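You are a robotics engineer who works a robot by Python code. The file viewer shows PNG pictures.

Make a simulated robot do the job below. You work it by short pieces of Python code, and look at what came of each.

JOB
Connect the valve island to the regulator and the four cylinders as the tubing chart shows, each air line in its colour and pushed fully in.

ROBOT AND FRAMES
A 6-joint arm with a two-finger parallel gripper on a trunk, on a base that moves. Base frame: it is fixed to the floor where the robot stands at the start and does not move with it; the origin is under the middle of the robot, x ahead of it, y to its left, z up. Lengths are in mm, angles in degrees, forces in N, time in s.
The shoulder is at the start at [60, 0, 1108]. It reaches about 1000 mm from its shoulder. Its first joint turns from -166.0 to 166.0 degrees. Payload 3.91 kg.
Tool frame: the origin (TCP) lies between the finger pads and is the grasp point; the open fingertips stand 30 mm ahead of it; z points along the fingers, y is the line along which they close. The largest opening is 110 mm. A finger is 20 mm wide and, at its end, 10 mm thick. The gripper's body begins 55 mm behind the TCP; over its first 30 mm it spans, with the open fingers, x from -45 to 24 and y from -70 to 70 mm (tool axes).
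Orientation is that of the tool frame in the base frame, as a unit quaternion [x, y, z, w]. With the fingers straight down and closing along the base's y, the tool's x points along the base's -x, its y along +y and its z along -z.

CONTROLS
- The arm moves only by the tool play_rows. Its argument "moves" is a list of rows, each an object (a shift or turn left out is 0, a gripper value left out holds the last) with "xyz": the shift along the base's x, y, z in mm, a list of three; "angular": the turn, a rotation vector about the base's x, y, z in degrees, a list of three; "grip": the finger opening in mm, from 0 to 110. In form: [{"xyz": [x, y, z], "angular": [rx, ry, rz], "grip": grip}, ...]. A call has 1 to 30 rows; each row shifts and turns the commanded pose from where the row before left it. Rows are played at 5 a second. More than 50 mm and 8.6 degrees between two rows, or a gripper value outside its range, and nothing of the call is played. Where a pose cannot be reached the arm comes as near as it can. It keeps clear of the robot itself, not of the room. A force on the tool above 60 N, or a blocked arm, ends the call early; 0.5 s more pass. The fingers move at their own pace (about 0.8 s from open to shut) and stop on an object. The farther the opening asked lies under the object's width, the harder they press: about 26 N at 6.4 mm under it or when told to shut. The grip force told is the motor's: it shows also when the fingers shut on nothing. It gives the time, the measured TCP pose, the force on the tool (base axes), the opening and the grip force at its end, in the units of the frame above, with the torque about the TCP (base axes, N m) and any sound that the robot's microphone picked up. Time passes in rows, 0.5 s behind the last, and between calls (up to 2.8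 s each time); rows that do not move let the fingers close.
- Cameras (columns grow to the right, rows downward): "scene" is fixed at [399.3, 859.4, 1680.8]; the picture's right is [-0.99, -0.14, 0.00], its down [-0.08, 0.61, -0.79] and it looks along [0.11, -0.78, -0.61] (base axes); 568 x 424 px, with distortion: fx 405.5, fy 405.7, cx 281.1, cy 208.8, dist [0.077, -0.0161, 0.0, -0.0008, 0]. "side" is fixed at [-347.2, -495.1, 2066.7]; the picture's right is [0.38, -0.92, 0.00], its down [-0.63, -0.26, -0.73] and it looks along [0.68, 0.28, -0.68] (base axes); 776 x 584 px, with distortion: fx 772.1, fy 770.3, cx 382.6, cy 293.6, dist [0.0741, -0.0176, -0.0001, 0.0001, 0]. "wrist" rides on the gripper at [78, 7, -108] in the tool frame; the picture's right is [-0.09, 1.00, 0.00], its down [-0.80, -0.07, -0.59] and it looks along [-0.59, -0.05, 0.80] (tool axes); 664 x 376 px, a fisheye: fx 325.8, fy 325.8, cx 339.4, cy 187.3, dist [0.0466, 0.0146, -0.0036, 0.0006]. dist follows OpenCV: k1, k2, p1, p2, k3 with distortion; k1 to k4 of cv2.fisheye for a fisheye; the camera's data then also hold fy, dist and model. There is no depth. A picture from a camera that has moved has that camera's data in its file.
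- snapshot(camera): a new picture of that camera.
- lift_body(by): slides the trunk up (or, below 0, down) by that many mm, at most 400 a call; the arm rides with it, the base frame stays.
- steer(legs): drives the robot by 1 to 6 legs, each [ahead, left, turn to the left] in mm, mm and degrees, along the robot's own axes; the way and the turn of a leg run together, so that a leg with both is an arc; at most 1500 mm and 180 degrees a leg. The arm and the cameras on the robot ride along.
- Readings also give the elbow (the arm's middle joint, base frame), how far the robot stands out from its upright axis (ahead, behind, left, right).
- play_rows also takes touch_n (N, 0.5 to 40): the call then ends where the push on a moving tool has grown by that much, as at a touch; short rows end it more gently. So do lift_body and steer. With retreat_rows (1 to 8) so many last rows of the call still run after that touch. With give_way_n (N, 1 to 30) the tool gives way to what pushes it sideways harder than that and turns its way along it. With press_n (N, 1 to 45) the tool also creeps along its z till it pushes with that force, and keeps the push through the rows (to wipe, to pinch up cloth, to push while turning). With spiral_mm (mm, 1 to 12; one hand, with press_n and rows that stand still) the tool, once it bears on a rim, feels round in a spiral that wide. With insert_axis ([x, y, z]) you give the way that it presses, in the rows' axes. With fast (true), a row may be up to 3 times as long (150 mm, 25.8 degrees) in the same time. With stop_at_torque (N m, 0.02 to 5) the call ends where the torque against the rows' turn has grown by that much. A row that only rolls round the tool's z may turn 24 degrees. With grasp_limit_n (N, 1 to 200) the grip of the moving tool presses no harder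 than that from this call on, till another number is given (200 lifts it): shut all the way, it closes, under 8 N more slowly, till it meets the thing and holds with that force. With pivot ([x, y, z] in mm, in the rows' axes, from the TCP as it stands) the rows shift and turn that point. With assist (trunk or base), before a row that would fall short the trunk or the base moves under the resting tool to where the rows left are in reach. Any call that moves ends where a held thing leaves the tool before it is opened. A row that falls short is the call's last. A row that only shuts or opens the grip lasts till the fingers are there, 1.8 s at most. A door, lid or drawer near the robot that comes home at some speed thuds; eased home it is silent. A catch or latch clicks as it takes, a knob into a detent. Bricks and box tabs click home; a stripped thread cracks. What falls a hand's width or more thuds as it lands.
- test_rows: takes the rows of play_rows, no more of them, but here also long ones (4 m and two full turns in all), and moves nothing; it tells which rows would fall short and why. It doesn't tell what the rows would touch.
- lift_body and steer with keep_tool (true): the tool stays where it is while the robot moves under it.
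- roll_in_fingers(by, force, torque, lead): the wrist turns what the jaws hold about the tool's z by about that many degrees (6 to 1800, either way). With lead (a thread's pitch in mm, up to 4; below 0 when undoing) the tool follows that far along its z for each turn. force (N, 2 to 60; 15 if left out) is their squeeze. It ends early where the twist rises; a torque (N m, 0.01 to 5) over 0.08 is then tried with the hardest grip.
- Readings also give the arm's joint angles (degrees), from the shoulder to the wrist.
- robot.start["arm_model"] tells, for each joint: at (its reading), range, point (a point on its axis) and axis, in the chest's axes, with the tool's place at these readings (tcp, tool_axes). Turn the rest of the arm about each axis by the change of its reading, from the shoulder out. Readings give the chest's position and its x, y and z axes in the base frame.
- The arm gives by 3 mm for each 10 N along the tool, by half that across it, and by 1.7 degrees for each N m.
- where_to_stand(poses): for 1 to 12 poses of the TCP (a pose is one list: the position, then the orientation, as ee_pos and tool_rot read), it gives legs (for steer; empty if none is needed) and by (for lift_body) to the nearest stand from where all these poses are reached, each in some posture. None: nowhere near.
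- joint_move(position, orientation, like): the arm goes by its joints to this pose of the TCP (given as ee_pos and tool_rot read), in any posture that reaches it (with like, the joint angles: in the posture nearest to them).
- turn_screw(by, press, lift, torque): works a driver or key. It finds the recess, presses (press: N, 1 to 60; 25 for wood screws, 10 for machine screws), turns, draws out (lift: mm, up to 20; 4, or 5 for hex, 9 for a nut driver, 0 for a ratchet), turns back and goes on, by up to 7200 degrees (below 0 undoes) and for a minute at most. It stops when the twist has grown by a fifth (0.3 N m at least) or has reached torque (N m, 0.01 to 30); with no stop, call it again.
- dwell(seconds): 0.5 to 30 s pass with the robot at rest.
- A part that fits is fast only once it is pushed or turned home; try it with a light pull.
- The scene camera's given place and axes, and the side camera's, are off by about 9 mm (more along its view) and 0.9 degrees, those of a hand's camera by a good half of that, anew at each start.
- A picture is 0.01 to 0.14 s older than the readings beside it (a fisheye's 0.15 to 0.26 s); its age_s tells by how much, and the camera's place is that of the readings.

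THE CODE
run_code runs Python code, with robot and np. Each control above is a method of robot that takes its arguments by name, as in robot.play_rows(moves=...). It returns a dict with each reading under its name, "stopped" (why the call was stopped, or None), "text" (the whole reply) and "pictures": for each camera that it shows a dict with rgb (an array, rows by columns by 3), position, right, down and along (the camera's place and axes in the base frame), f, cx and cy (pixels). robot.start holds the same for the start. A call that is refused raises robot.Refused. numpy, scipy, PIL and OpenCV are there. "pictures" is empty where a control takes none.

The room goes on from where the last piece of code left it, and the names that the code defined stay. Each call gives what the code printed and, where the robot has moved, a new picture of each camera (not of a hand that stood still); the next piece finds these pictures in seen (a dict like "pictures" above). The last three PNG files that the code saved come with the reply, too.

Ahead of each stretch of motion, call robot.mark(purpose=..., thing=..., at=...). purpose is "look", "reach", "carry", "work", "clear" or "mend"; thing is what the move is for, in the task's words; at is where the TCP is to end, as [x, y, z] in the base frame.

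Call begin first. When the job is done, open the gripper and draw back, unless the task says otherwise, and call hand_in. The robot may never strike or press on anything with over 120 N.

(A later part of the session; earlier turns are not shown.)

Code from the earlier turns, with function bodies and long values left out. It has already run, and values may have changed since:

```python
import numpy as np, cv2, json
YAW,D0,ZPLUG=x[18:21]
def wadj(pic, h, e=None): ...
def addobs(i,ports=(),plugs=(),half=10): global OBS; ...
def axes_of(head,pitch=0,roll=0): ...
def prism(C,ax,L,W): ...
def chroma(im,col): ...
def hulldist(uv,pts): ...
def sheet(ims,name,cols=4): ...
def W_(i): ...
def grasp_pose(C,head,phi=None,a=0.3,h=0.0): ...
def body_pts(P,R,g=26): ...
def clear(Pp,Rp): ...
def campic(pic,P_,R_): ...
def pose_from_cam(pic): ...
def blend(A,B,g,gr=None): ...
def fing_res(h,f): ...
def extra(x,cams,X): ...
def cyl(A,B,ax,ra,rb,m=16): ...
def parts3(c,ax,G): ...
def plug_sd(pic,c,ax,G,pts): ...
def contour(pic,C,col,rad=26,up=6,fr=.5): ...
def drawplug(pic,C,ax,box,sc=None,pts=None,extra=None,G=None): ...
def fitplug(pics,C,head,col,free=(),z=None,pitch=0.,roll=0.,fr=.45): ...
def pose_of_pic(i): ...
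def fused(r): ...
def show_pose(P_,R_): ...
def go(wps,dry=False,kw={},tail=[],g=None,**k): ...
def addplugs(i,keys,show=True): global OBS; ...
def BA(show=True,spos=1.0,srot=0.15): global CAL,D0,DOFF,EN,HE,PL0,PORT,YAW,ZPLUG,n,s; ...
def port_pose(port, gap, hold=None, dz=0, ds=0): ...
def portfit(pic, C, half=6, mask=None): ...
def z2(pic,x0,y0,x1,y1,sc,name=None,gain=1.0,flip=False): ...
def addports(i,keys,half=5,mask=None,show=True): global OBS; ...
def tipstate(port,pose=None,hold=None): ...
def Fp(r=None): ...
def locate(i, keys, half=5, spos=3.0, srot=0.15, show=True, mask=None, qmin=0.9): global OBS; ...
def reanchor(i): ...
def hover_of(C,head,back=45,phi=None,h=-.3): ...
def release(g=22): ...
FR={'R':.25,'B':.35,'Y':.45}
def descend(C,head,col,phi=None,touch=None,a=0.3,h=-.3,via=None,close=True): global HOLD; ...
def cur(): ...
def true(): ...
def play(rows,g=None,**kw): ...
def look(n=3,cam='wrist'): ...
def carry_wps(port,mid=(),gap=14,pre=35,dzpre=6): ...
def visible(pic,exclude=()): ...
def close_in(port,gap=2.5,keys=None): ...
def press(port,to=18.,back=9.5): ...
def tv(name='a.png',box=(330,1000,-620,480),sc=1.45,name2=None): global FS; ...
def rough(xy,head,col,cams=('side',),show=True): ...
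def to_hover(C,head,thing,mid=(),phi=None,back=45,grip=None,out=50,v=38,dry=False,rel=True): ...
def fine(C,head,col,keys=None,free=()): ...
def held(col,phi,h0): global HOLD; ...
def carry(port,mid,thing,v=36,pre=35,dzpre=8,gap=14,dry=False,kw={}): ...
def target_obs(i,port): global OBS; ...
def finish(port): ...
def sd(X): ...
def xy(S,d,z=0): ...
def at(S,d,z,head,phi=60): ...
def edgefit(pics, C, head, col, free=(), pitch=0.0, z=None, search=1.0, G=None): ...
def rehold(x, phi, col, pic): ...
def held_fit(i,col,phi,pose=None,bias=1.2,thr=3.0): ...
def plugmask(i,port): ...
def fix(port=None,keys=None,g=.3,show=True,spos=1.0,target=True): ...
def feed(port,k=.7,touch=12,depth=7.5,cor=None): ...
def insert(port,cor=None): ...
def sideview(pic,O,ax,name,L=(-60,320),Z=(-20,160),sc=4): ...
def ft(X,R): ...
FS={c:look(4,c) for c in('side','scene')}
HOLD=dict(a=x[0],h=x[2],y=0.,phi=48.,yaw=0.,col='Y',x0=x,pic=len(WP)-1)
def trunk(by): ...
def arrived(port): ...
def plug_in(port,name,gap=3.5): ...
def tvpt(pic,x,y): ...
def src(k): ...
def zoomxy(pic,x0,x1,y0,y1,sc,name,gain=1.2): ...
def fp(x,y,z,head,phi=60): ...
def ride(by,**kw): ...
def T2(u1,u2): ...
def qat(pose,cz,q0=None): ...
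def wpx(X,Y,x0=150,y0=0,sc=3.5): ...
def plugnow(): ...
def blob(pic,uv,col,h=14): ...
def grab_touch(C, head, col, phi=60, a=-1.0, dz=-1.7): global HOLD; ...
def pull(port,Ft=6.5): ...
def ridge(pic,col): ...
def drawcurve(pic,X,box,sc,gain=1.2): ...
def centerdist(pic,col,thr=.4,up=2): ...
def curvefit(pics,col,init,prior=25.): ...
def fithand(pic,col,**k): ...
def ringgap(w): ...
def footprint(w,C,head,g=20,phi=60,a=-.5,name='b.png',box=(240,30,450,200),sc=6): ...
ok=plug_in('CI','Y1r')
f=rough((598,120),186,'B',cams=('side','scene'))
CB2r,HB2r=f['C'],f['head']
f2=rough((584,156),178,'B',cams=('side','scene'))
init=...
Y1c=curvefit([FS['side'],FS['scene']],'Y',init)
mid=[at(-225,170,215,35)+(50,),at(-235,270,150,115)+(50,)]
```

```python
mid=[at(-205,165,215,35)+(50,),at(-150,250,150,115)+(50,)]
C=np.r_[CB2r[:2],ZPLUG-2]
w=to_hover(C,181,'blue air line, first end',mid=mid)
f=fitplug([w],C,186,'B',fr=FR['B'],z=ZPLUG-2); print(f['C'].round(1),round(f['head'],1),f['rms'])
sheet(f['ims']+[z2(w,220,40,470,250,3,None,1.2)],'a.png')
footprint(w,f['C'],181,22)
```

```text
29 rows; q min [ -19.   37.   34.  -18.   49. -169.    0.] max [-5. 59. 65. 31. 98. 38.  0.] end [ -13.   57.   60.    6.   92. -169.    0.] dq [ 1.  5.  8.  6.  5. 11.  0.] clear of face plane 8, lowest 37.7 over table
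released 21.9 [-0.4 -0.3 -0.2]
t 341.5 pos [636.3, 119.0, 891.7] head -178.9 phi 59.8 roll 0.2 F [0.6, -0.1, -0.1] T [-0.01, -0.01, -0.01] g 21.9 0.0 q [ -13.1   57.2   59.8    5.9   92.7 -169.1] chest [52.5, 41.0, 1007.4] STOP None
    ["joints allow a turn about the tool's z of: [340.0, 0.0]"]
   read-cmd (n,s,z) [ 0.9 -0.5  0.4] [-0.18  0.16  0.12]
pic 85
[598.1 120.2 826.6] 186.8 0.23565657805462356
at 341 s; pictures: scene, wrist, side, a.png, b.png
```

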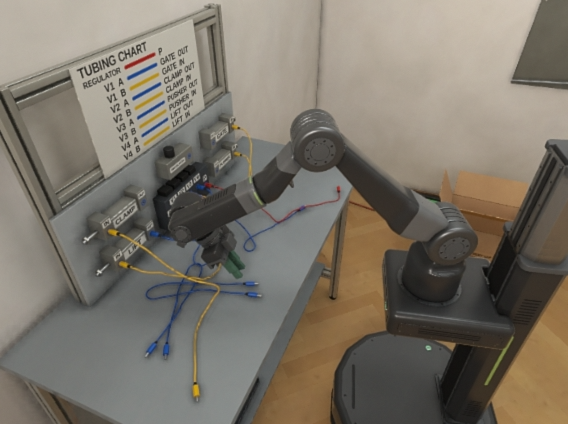

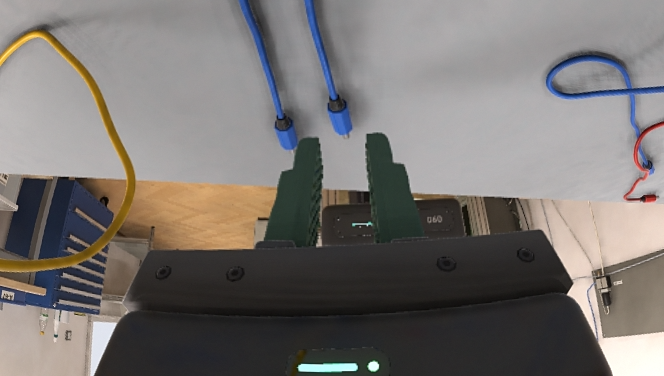

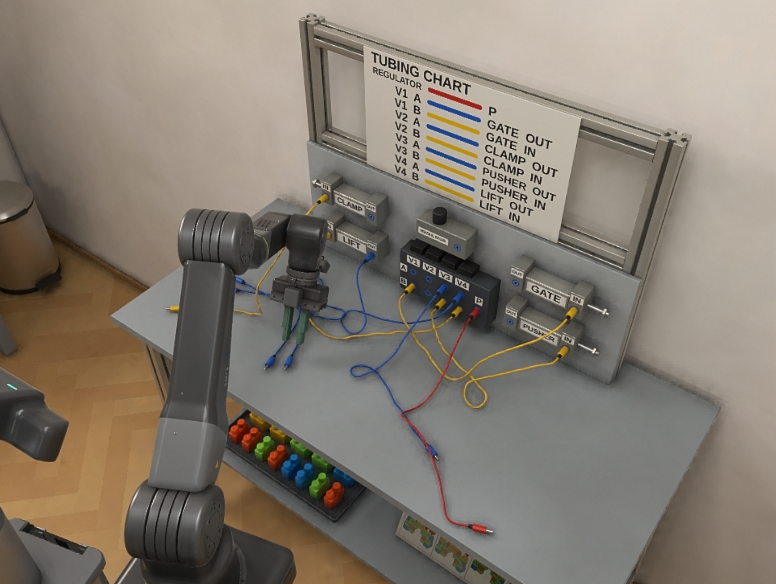

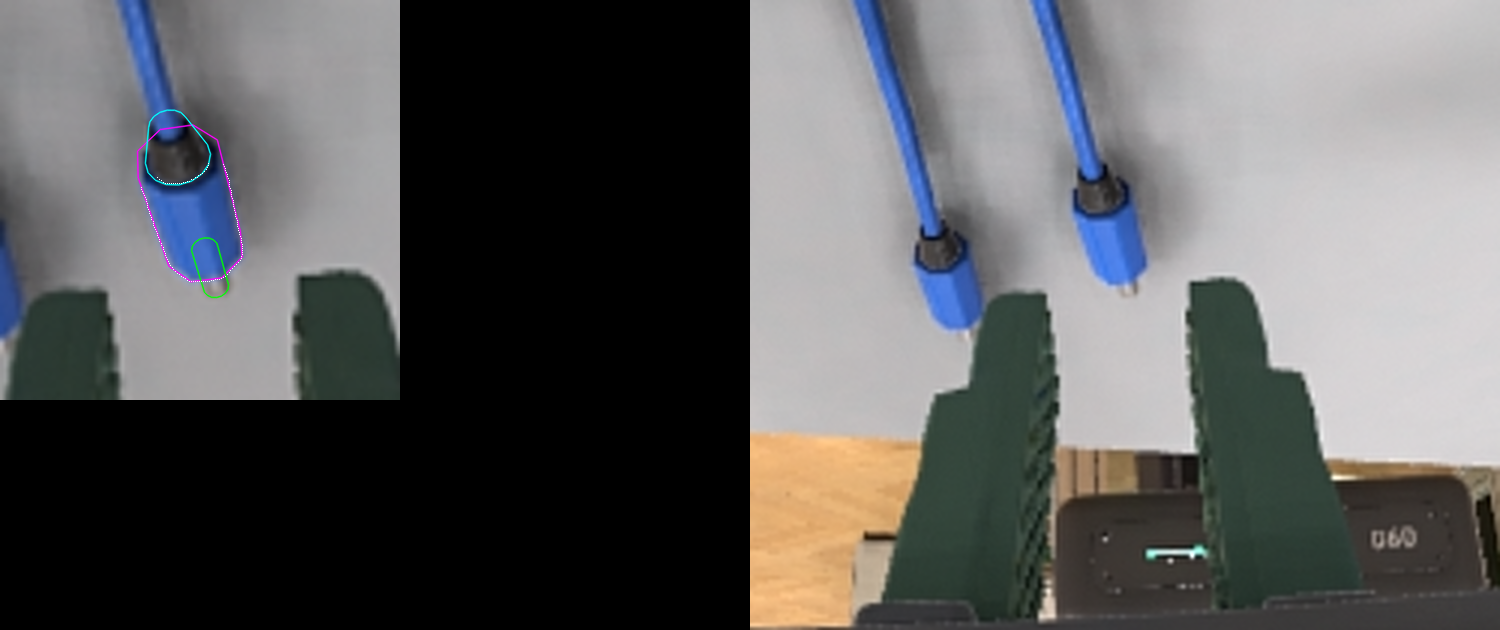

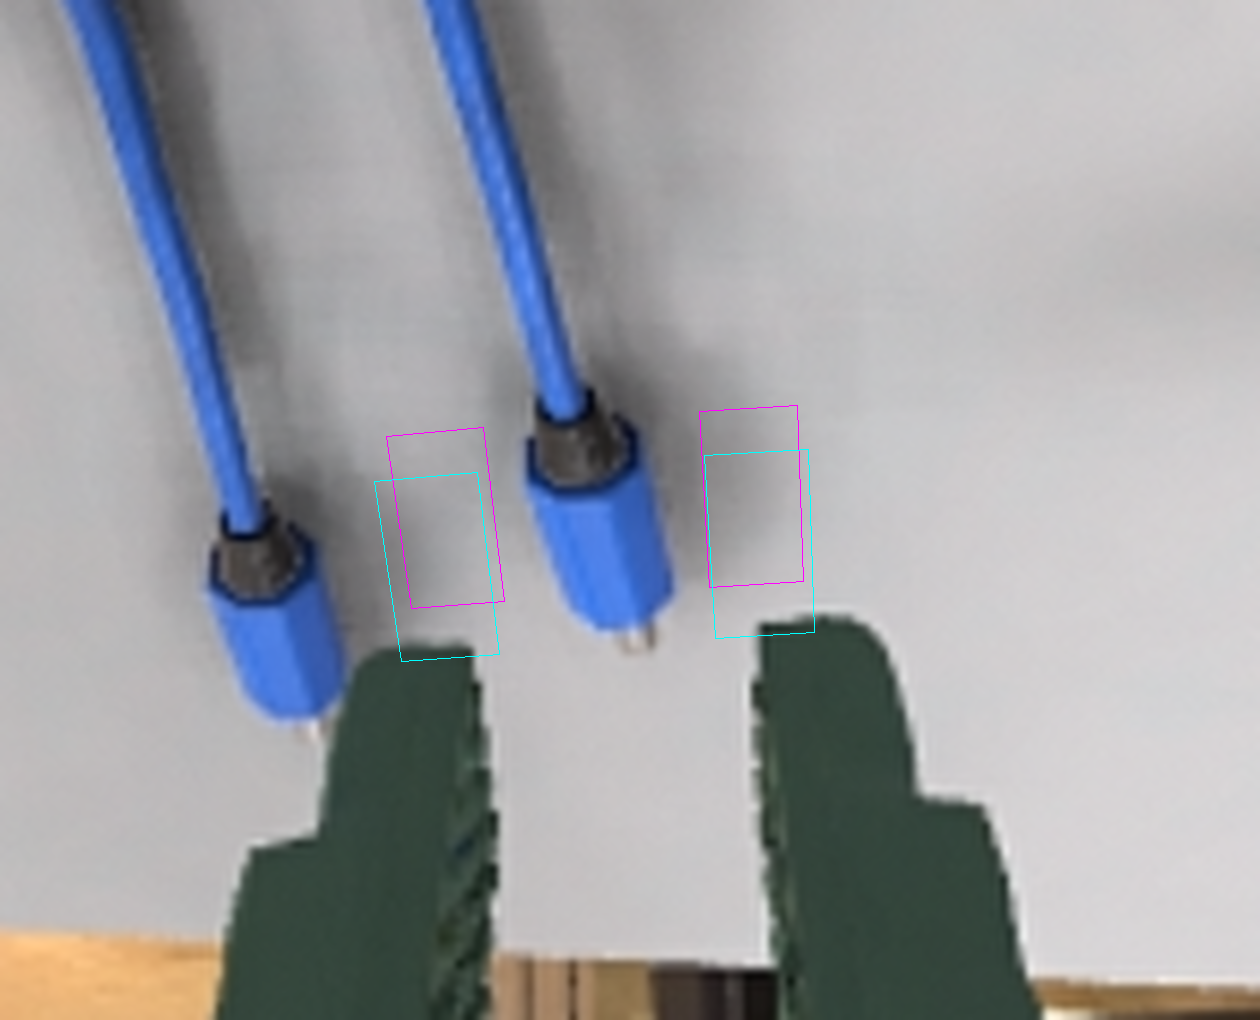

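```python
r=grab_touch(f['C'],180.5,'B',a=-0.3); print(HOLD)
```

```text
t 342.8 pos [611.8, 119.7, 853.1] head -179.5 phi 59.7 roll 0.2 F [-0.6, 0.1, 0.3] T [-0.01, 0.03, -0.03] g 21.9 0.1 q [ -13.7   58.    65.6    6.4   86.1 -168.9] chest [52.4, 41.0, 1007.4] STOP None
    ["joints allow a turn about the tool's z of: [340.0, 0.0]"]
   read-cmd (n,s,z) [-1.3  1.  -0.5] [-0.21  0.27  0.03]
t 344.4 pos [611.6, 120.6, 851.0] head -179.5 phi 59.7 roll 0.2 F [-1.4, 0.5, 0.0] T [-0.01, 0.0, -0.01] g 21.9 0.1 q [ -13.7   58.3   65.4    6.4   86.  -168.9] chest [52.4, 41.1, 1007.4] STOP stopped in row 5: the force on the tool changed by as much as was asked; the commanded pose now lies on the row's line, as far along as the tool got
    ["joints allow a turn about the tool's z of: [340.0, 0.0]", "stopped in row 5: the force on the tool changed by as much as was asked; the commanded pose now lies on the row's line, as far along as the tool got"]
   read-cmd (n,s,z) [-1.6  0.1 -0.1] [-0.2   0.25  0.03]
touch at -3.5 [-1.5 -0.1  0. ] True
t 345.1 pos [611.3, 120.1, 850.9] head -179.4 phi 60.1 roll 0.1 F [-0.2, 0.8, -0.3] T [0.02, -0.01, 0.02] g 11.4 26.0 q [ -13.7   58.    65.8    6.4   85.4 -168.9] chest [52.4, 41.1, 1007.4] STOP None
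    ['mean force: [0.31, 0.62, 0.49]', "joints allow a turn about the tool's z of: [340.0, 0.0]"]
   read-cmd (n,s,z) [-1.5  0.7 -0.2] [-0.02 -0.16  0.1 ]
pic 86
in hand: a 2.37 y -0.57 h 1.28 yaw -0.4 pitch 1.0  rms 0.60 n 125
{'a': np.float64(2.3721023793900877), 'h': np.float64(1.2781158189179629), 'y': 0.0, 'phi': 60, 'yaw': 0.0, 'col': 'B', 'x0': array([ 2.37210238, -0.56902656,  1.27811582, -0.44532299,  0.97546418]), 'pic': 86}
at 345 s; pictures: scene, wrist, side, a.png
```

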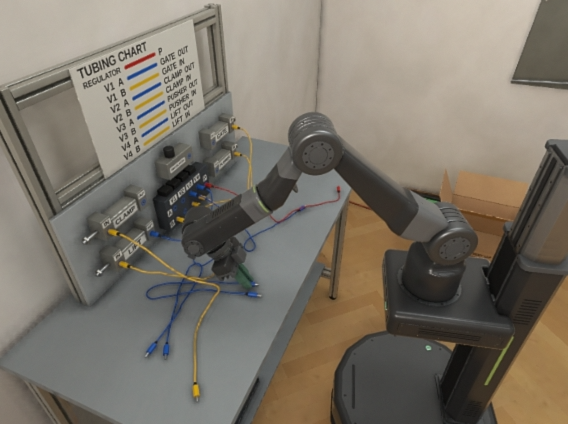

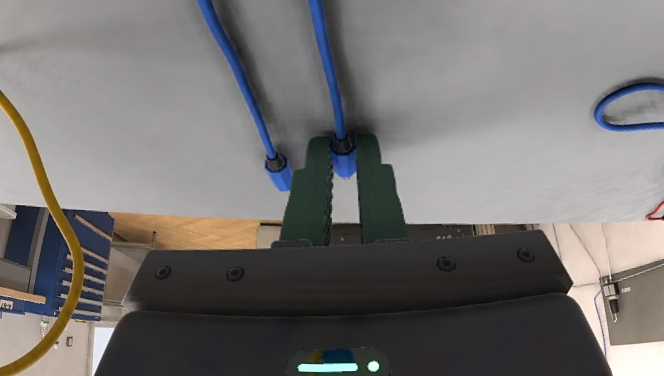

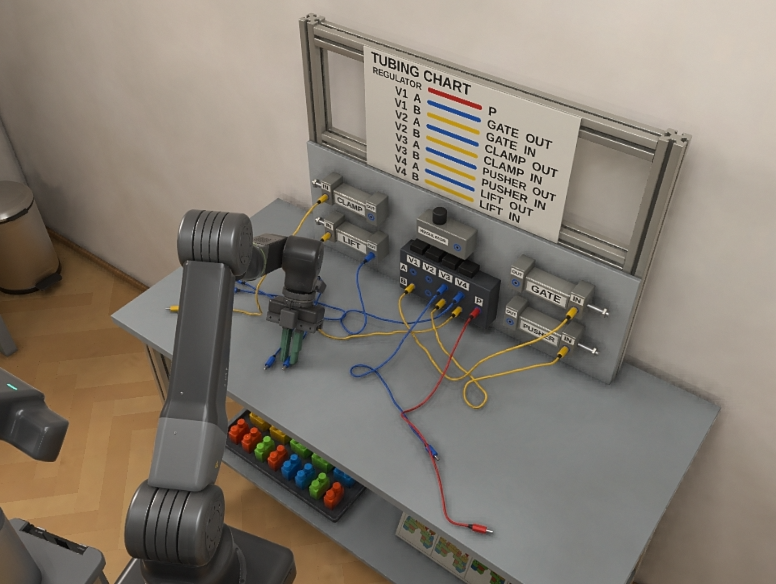

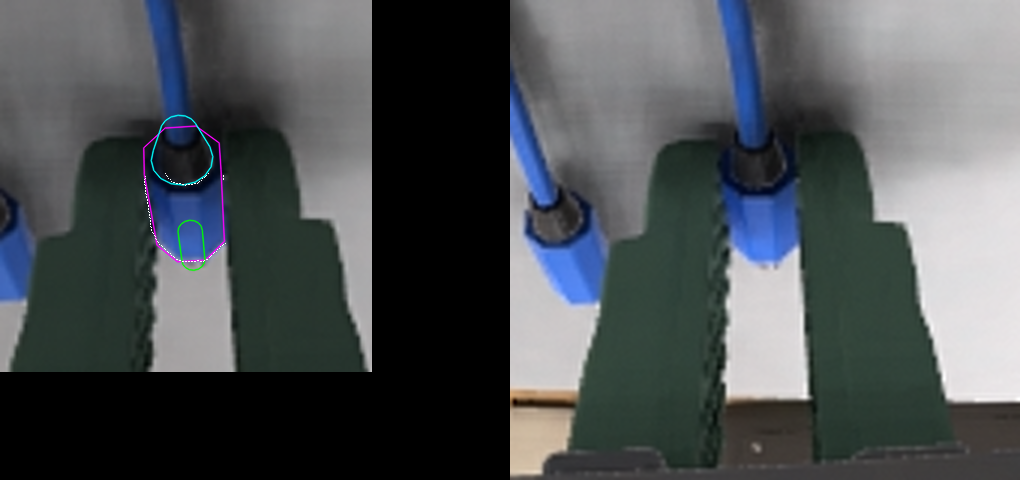

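```python
mid=[at(-108,296,35,172)+(25,),at(-95,255,100,115)+(50,),at(-55,185,140,45)+(50,),at(-8,118,150,-10)+(40,)]
carry('V1A',mid,'blue air line',dry=True,pre=22,dzpre=16)
w=carry('V1A',mid,'blue air line',pre=22,dzpre=16,v=34)
```

```text
29 rows; q min [ -14.   35.   63.  -14.   33. -169.    0.] max [ 4. 58. 80. 33. 90. 24.  0.] end [  0.  50.  68. -13.  34.  24.   0.] dq [ 2.  5.  5.  7.  4. 13.  0.] clear of face plane 32, lowest -2.6 over table
29 rows; q min [ -14.   35.   63.  -14.   33. -169.    0.] max [ 4. 58. 80. 33. 90. 24.  0.] end [  0.  50.  68. -13.  34.  24.   0.] dq [ 2.  4.  4.  7.  4. 13.  0.] clear of face plane 32, lowest -2.6 over table
t 352.2 pos [812.3, -50.3, 946.2] head -14.7 phi 59.9 roll 0.0 F [0.3, -0.7, 0.0] T [0.01, 0.01, 0.01] g 11.4 25.8 q [  0.1  50.2  67.1 -13.2  34.1  23.8] chest [51.3, 40.1, 1008.4] STOP None
    ["joints allow a turn about the tool's z of: [150.0, -190.0]"]
   read-cmd (n,s,z) [ 1.7 -0.  -1.4] [ 0.01 -0.15  0.15]
pic 87
in hand: a 2.37 y -0.14 h 1.38 yaw -0.2 pitch 2.8  rms 1.04 n 128
  GO ds 0.79 dz -1.19 q 0.97;  PO ds 0.47 dz -1.74 q 0.96;  V1A ds -0.43 dz -1.30 q 0.96;
  e [0.66 0.37 0.88] [-0.08 -0.    0.01] rms 0.25 pos [812.5 -50.8 947.4] head -14.8 phi 59.9 roll -0.0
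  tip in/right/up [-11.9   0.3  -0. ]  commanded [-13.1   0.1  -0.2]
  ring residual ds -0.02 dz -0.05 q 0.96
at 352 s; pictures: scene, wrist, side, a.png
```

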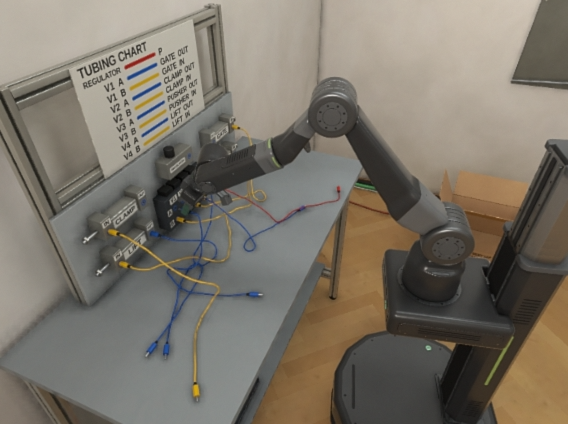

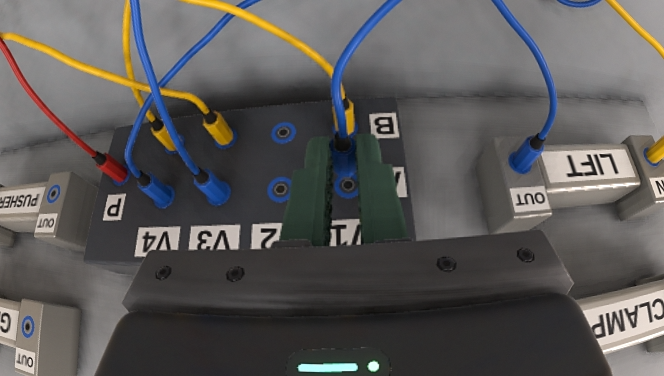

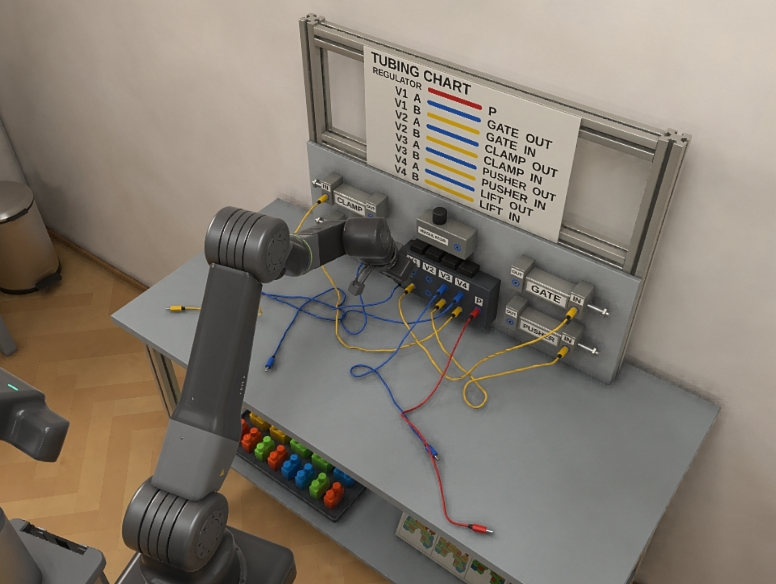

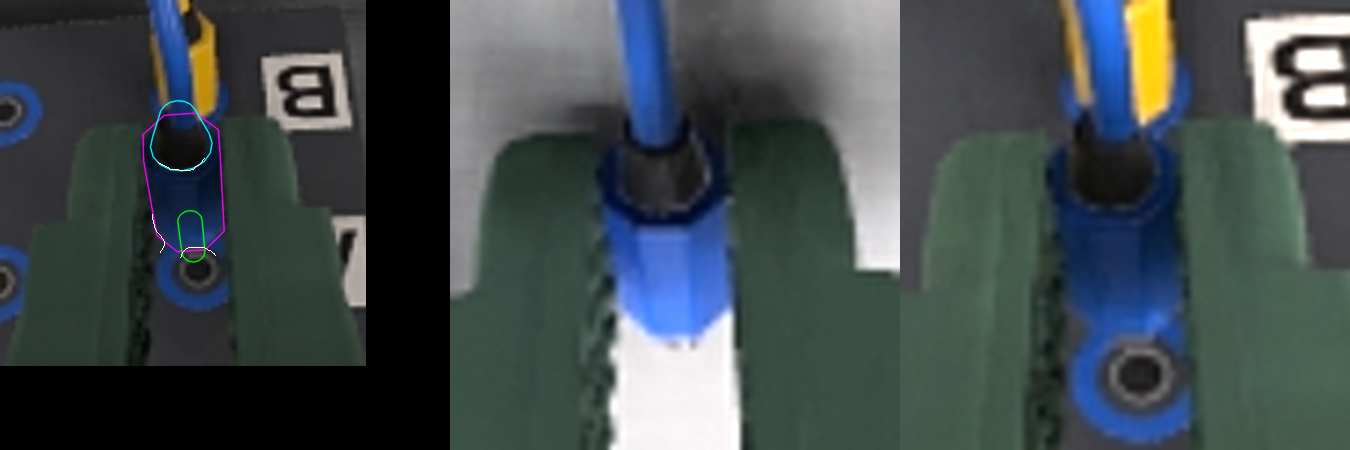

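```python
ok=plug_in('V1A','B2r'); print(ok)
tv('b.png',box=(480,1000,-200,520),sc=1.9)
z2(FS['scene'],90,190,330,420,5,'c.png',1.2)
```

```text
t 353.4 pos [820.0, -51.9, 947.0] head -15.1 phi 60.2 roll 0.1 F [-0.4, 1.0, -0.5] T [0.02, 0.0, 0.05] g 11.4 25.4 q [  0.2  51.   65.1 -12.8  35.4  23.5] chest [51.3, 40.1, 1008.4] STOP None
    ["joints allow a turn about the tool's z of: [150.0, -190.0]"]
   read-cmd (n,s,z) [-0.9 -0.4 -0.6] [ 0.14  0.17 -0.19]
pic 88
  GO ds 0.52 dz -1.85 q 0.97;  PO ds 0.37 dz -2.25 q 0.95;  V1A ds -0.19 dz -1.81 q 0.96;
  e [0.37 0.1  1.38] [-0.1  -0.04  0.  ] rms 0.22 pos [820.5 -52.3 948.6] head -15.0 phi 60.1 roll -0.0
  tip in/right/up [-3.9 -0.1  1. ]  commanded [-3.7 -0.1 -0.1]
  ring residual ds 0.00 dz -0.05 q 0.96
t 354.8 pos [829.8, -54.7, 947.4] head -15.1 phi 60.6 roll 0.0 F [-4.7, 1.8, -0.9] T [0.06, 0.18, 0.0] g 11.4 25.9 q [  0.5  52.3  62.3 -11.8  37.2  22.3] chest [51.0, 40.3, 1008.4] STOP None
    ["joints allow a turn about the tool's z of: [150.0, -190.0]"]
   read-cmd (n,s,z) [-1.8 -0.2  0.7] [ 0.16  0.5  -0.15]
  fed: tip [ 5.5 -0.1 -0.6] cmd [ 7.5  0.  -0.8] F [-5.  -0.5 -0.9]
t 356.0 pos [836.1, -55.9, 947.0] head -15.3 phi 60.9 roll -0.2 F [-13.7, 3.3, 0.0] T [0.08, 0.28, 0.01] g 11.4 25.8 q [  0.6  53.4  60.1 -11.4  38.7  21.8] chest [49.9, 40.4, 1009.0] STOP None
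    ["joints allow a turn about the tool's z of: [150.0, -190.0]", 'heard: snap']
   read-cmd (n,s,z) [-5.9 -0.7  0.3] [ 0.01  0.85 -0.33]
  pressed: tip [11.8 -0.4 -1.2] cmd [18.   0.  -0.8] F [-14.1   0.3   0. ] ['heard: snap']
t 357.1 pos [835.1, -56.2, 946.5] head -15.0 phi 59.7 roll 0.1 F [8.2, -2.9, -2.5] T [-0.06, -0.13, -0.05] g 11.4 25.9 q [  0.5  52.6  62.  -12.5  36.4  22.8] chest [53.0, 39.2, 1008.1] STOP None
    ['mean force: [8.09, -2.35, -2.6]', "joints allow a turn about the tool's z of: [150.0, -190.0]"]
   read-cmd (n,s,z) [ 2.6 -0.1 -0.2] [ 0.02 -0.33 -0.04]
pic 89
  tip in/right/up [11.7 -0.3  0.8]  commanded [ 8.6  0.  -0.8]
  pulled: F [ 8.4  0.2 -2.6] [] ring 
HOLDS
True
at 357 s; pictures: scene, wrist, side, a.png, b.png, c.png
```

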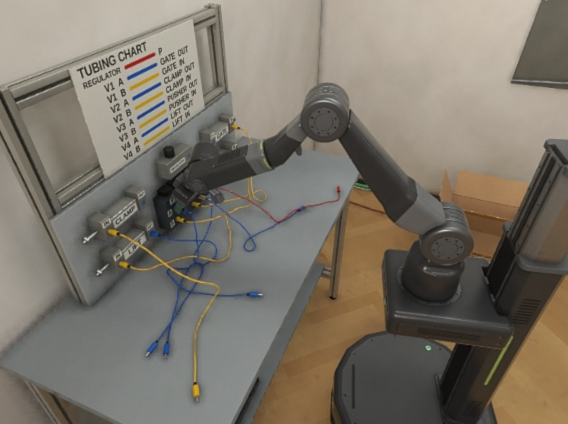

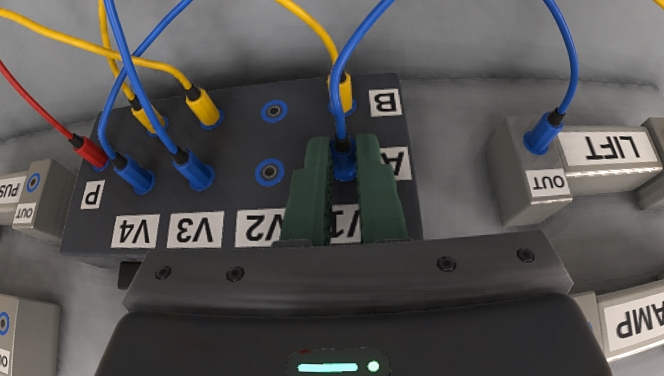

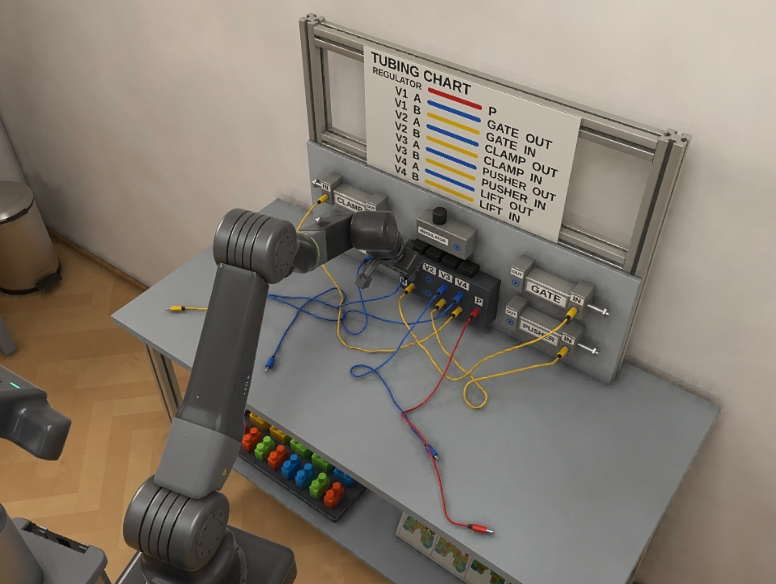

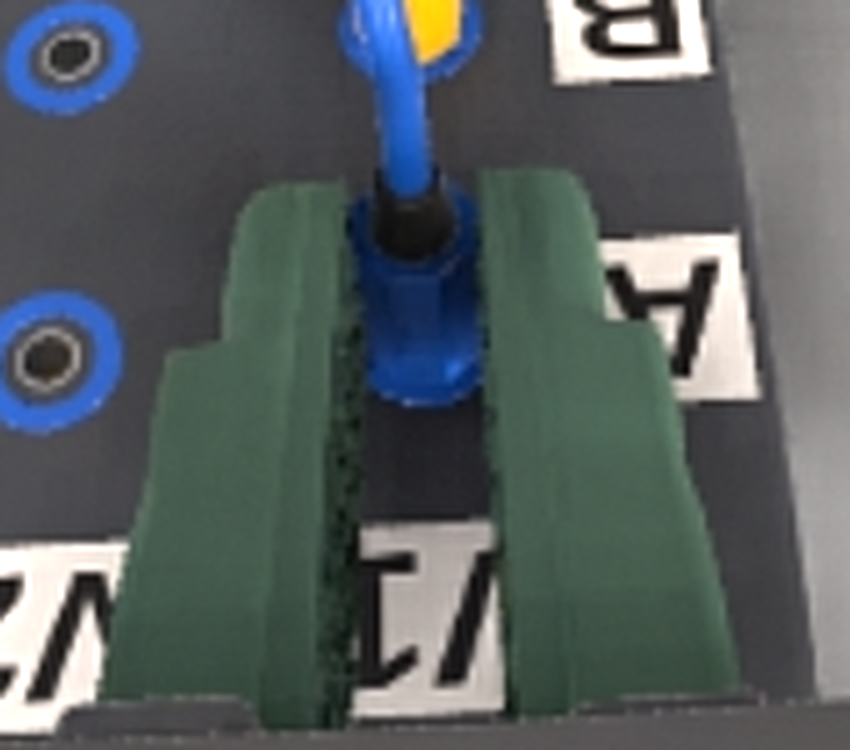

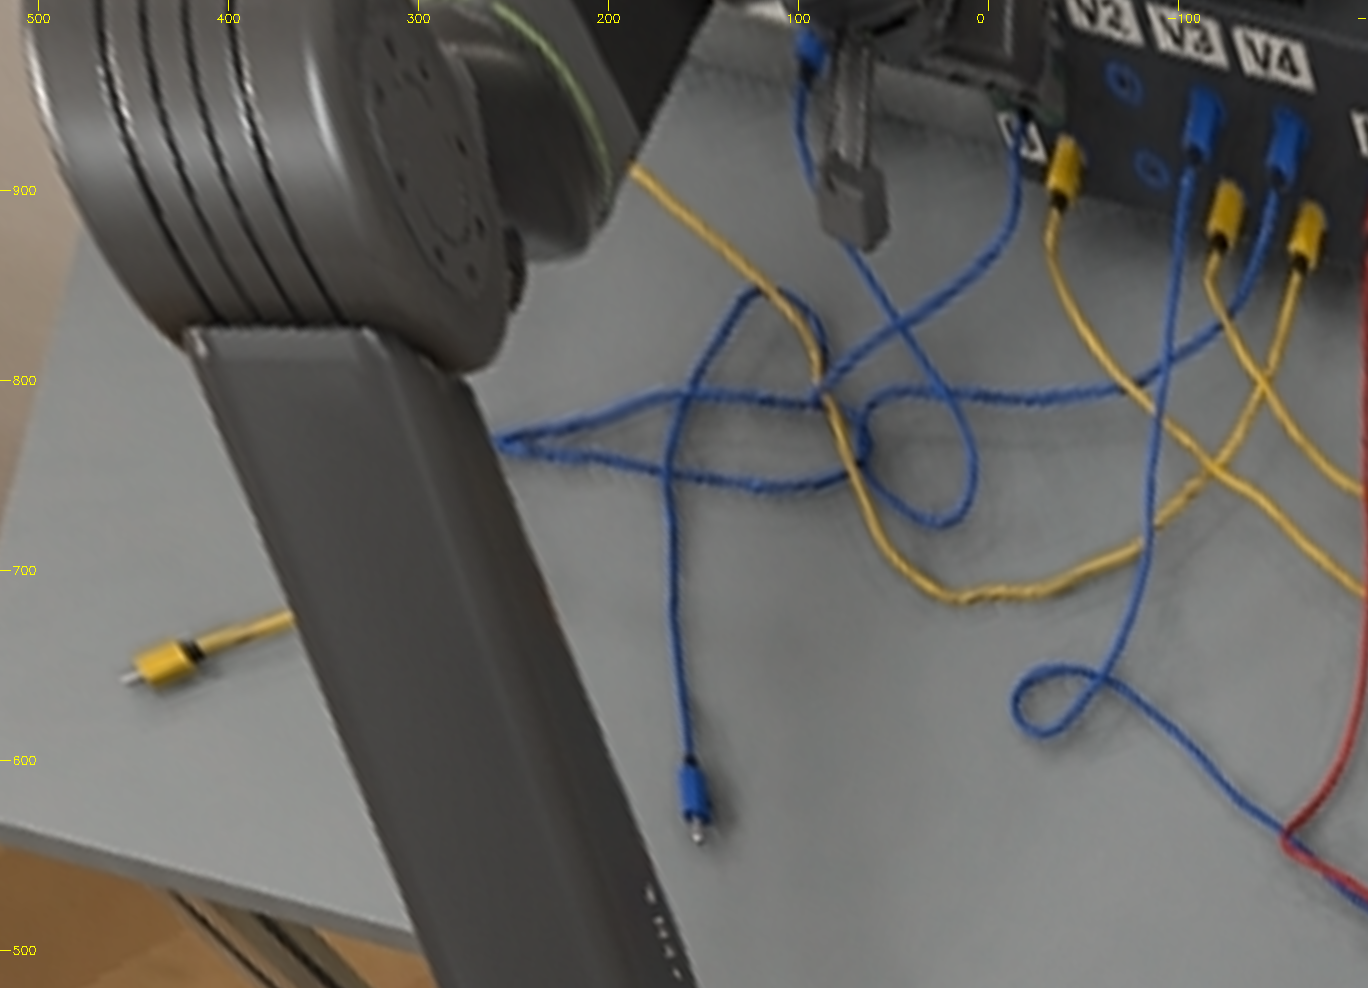

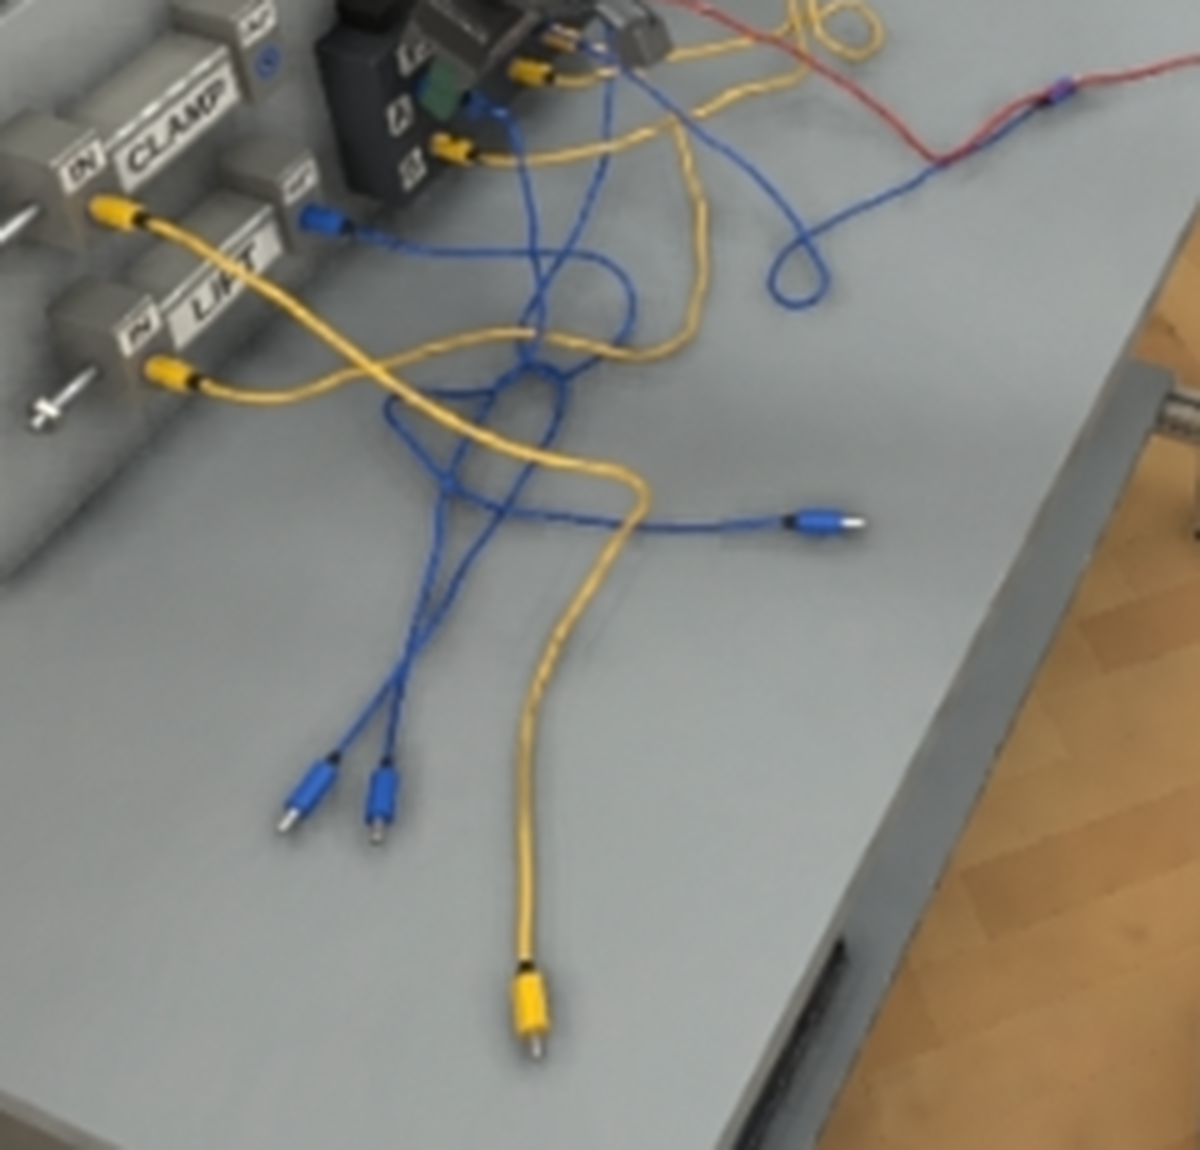

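```python
f=rough((650,428),108,'Y',cams=('side','scene')); C=np.r_[f['C'][:2],ZPLUG-2]; H=f['head']; print(sd(C))
mid=[at(-30,130,165,0)+(40,),at(-200,275,175,55)+(60,),at(-350,320,130,98)+(50,)]
to_hover(C,H,'yellow air line, other end',mid=mid,dry=True)
w=to_hover(C,H,'yellow air line, other end',mid=mid)
f=fitplug([w],C,H,'Y',fr=FR['Y'],z=ZPLUG-2); print(f['C'].round(1),round(f['head'],1),f['rms'])
sheet(f['ims']+[z2(w,220,40,470,250,3,None,1.2)],'a.png')
```

```text
rough [649.4 430.  828.6] 114.8 0.53
[-422.  335.]
21 rows; q min [-29.  29.  52. -12.  36. -97.   0.] max [ 0. 59. 83. 32. 71. 23.  0.] end [-29.  59.  52.  32.  70. -97.   0.] dq [ 2.  6.  6.  5.  3. 10.  0.] clear of face plane 9, lowest 37.7 over table
21 rows; q min [-29.  29.  52. -12.  36. -97.   0.] max [ 0. 59. 83. 32. 71. 23.  0.] end [-29.  59.  52.  32.  70. -97.   0.] dq [ 2.  6.  6.  5.  3. 10.  0.] clear of face plane 9, lowest 37.7 over table
released 22.5 [ 0.2  0.4 -0. ]
t 364.1 pos [665.8, 398.2, 891.7] head -245.3 phi 60.0 roll -0.2 F [0.1, 0.3, -1.0] T [-0.02, -0.01, -0.01] g 22.5 0.0 q [-28.7  58.7  51.5  32.   70.4 -97.3] chest [50.4, 40.7, 1007.7] STOP None
    ["joints allow a turn about the tool's z of: [270.0, -70.0]"]
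   read-cmd (n,s,z) [ 0.2 -2.1  0.4] [ 0.06 -0.19 -0.14]
pic 90
[649.7 428.8 826.6] 114.6 0.2584556552735228
at 364 s; pictures: scene, wrist, side, a.png
```

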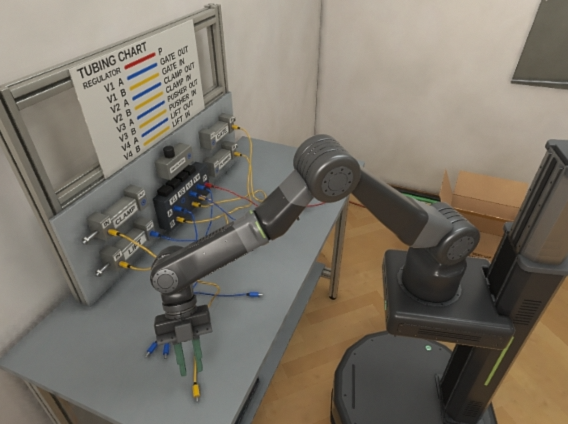

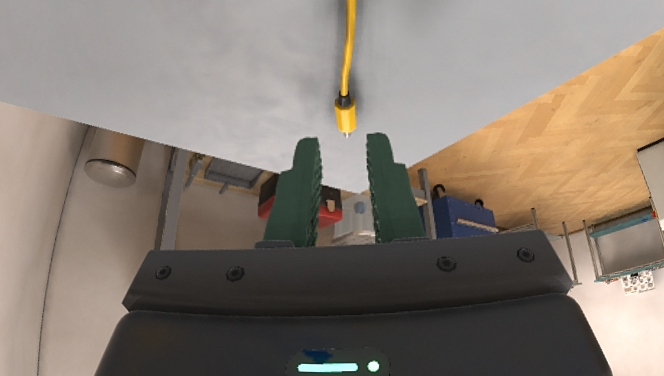

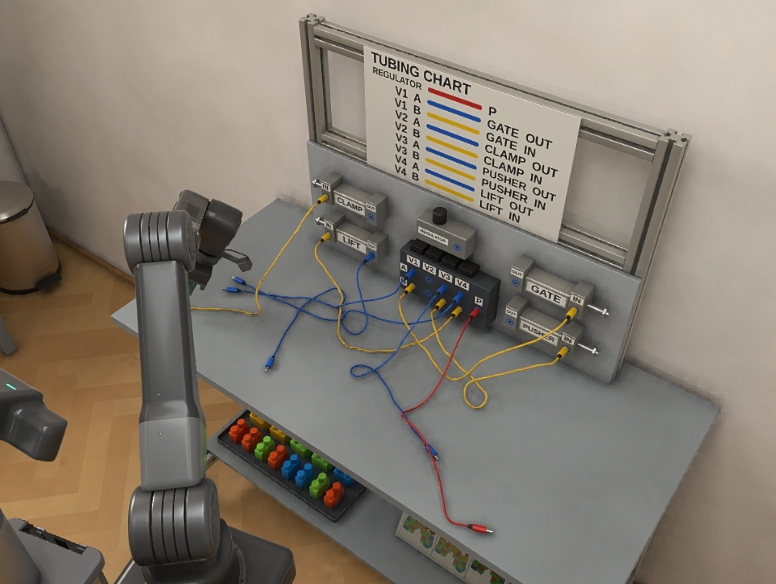

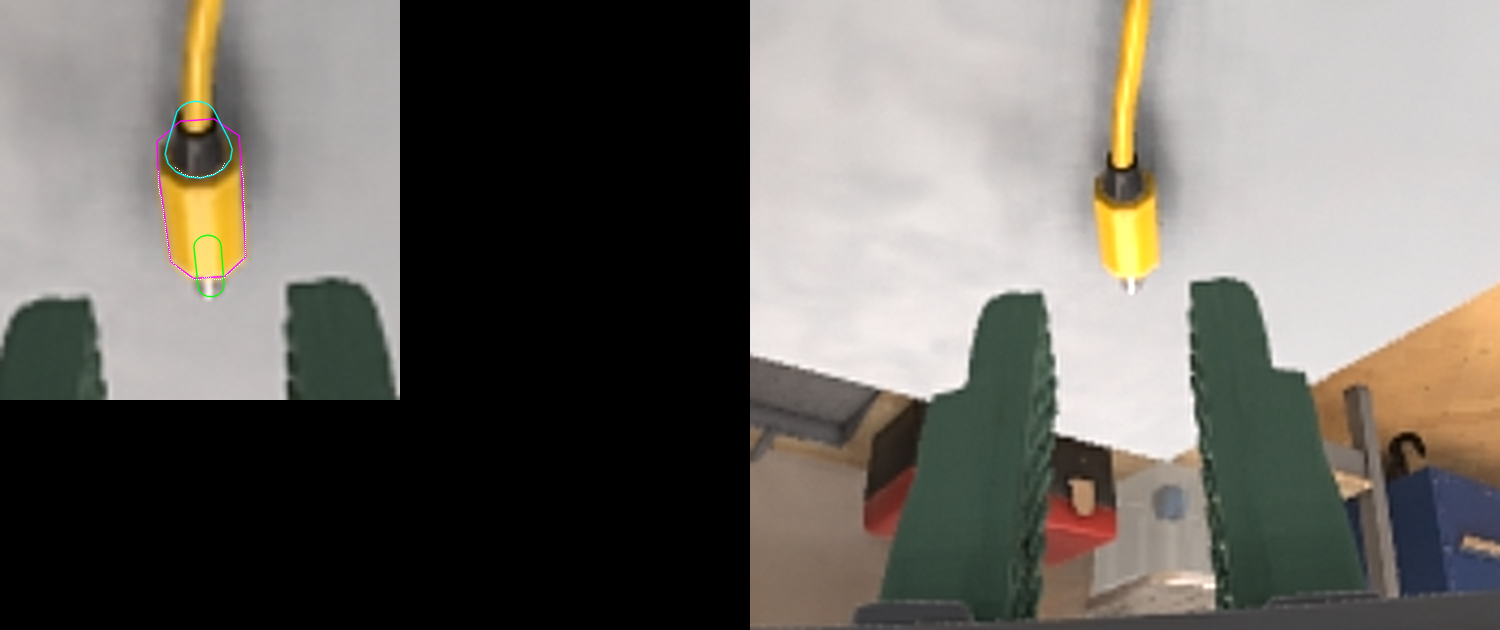

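```python
r=grab_touch(f['C'],f['head'],'Y',a=-0.3); print(HOLD)
tv('b.png',box=(480,1000,-200,520),sc=1.9)
z2(FS['side'],280,230,480,380,7,'c.png',1.2)
```

```text
t 365.5 pos [655.4, 416.9, 855.9] head -245.3 phi 60.0 roll -0.2 F [-0.2, 0.0, -0.3] T [0.01, -0.01, -0.04] g 22.5 0.0 q [-30.5  61.5  52.2  32.8  66.6 -97.8] chest [50.4, 40.8, 1007.7] STOP None
    ["joints allow a turn about the tool's z of: [270.0, -70.0]"]
   read-cmd (n,s,z) [-1.2 -1.7  2.3] [ 0.06 -0.19  0.07]
t 367.2 pos [656.2, 414.9, 851.5] head -245.3 phi 60.0 roll -0.2 F [-0.3, 1.5, 0.3] T [0.0, 0.03, -0.03] g 22.5 0.1 q [-30.3  61.8  52.5  33.   66.2 -98.3] chest [50.4, 40.8, 1007.7] STOP stopped in row 5: the force on the tool changed by as much as was asked; the commanded pose now lies on the row's line, as far along as the tool got
    ["joints allow a turn about the tool's z of: [270.0, -70.0]", "stopped in row 5: the force on the tool changed by as much as was asked; the commanded pose now lies on the row's line, as far along as the tool got"]
   read-cmd (n,s,z) [0.2 0.2 0. ] [ 0.06 -0.17  0.07]
touch at -3.1 [-0.7 -1.4  0.3] True
t 368.0 pos [656.3, 415.1, 851.6] head -245.3 phi 60.1 roll -0.1 F [0.2, 0.8, -0.8] T [0.01, 0.01, 0.0] g 11.7 26.1 q [-30.3  61.8  52.4  32.9  66.3 -98.2] chest [50.4, 40.8, 1007.7] STOP None
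    ['mean force: [-0.26, 0.29, 0.63]', "joints allow a turn about the tool's z of: [270.0, -70.0]"]
   read-cmd (n,s,z) [ 0.2 -0.1  0.1] [-0.03 -0.05  0.02]
pic 91
in hand: a 4.15 y -0.13 h 1.00 yaw 0.1 pitch 1.1  rms 0.28 n 231
{'a': np.float64(4.154524271629269), 'h': np.float64(0.9997092878057325), 'y': 0.0, 'phi': 60, 'yaw': 0.0, 'col': 'Y', 'x0': array([ 4.15452427, -0.12538277,  0.99970929,  0.09005435,  1.11508698]), 'pic': 91}
at 368 s; pictures: scene, wrist, side, a.png, b.png, c.png
```

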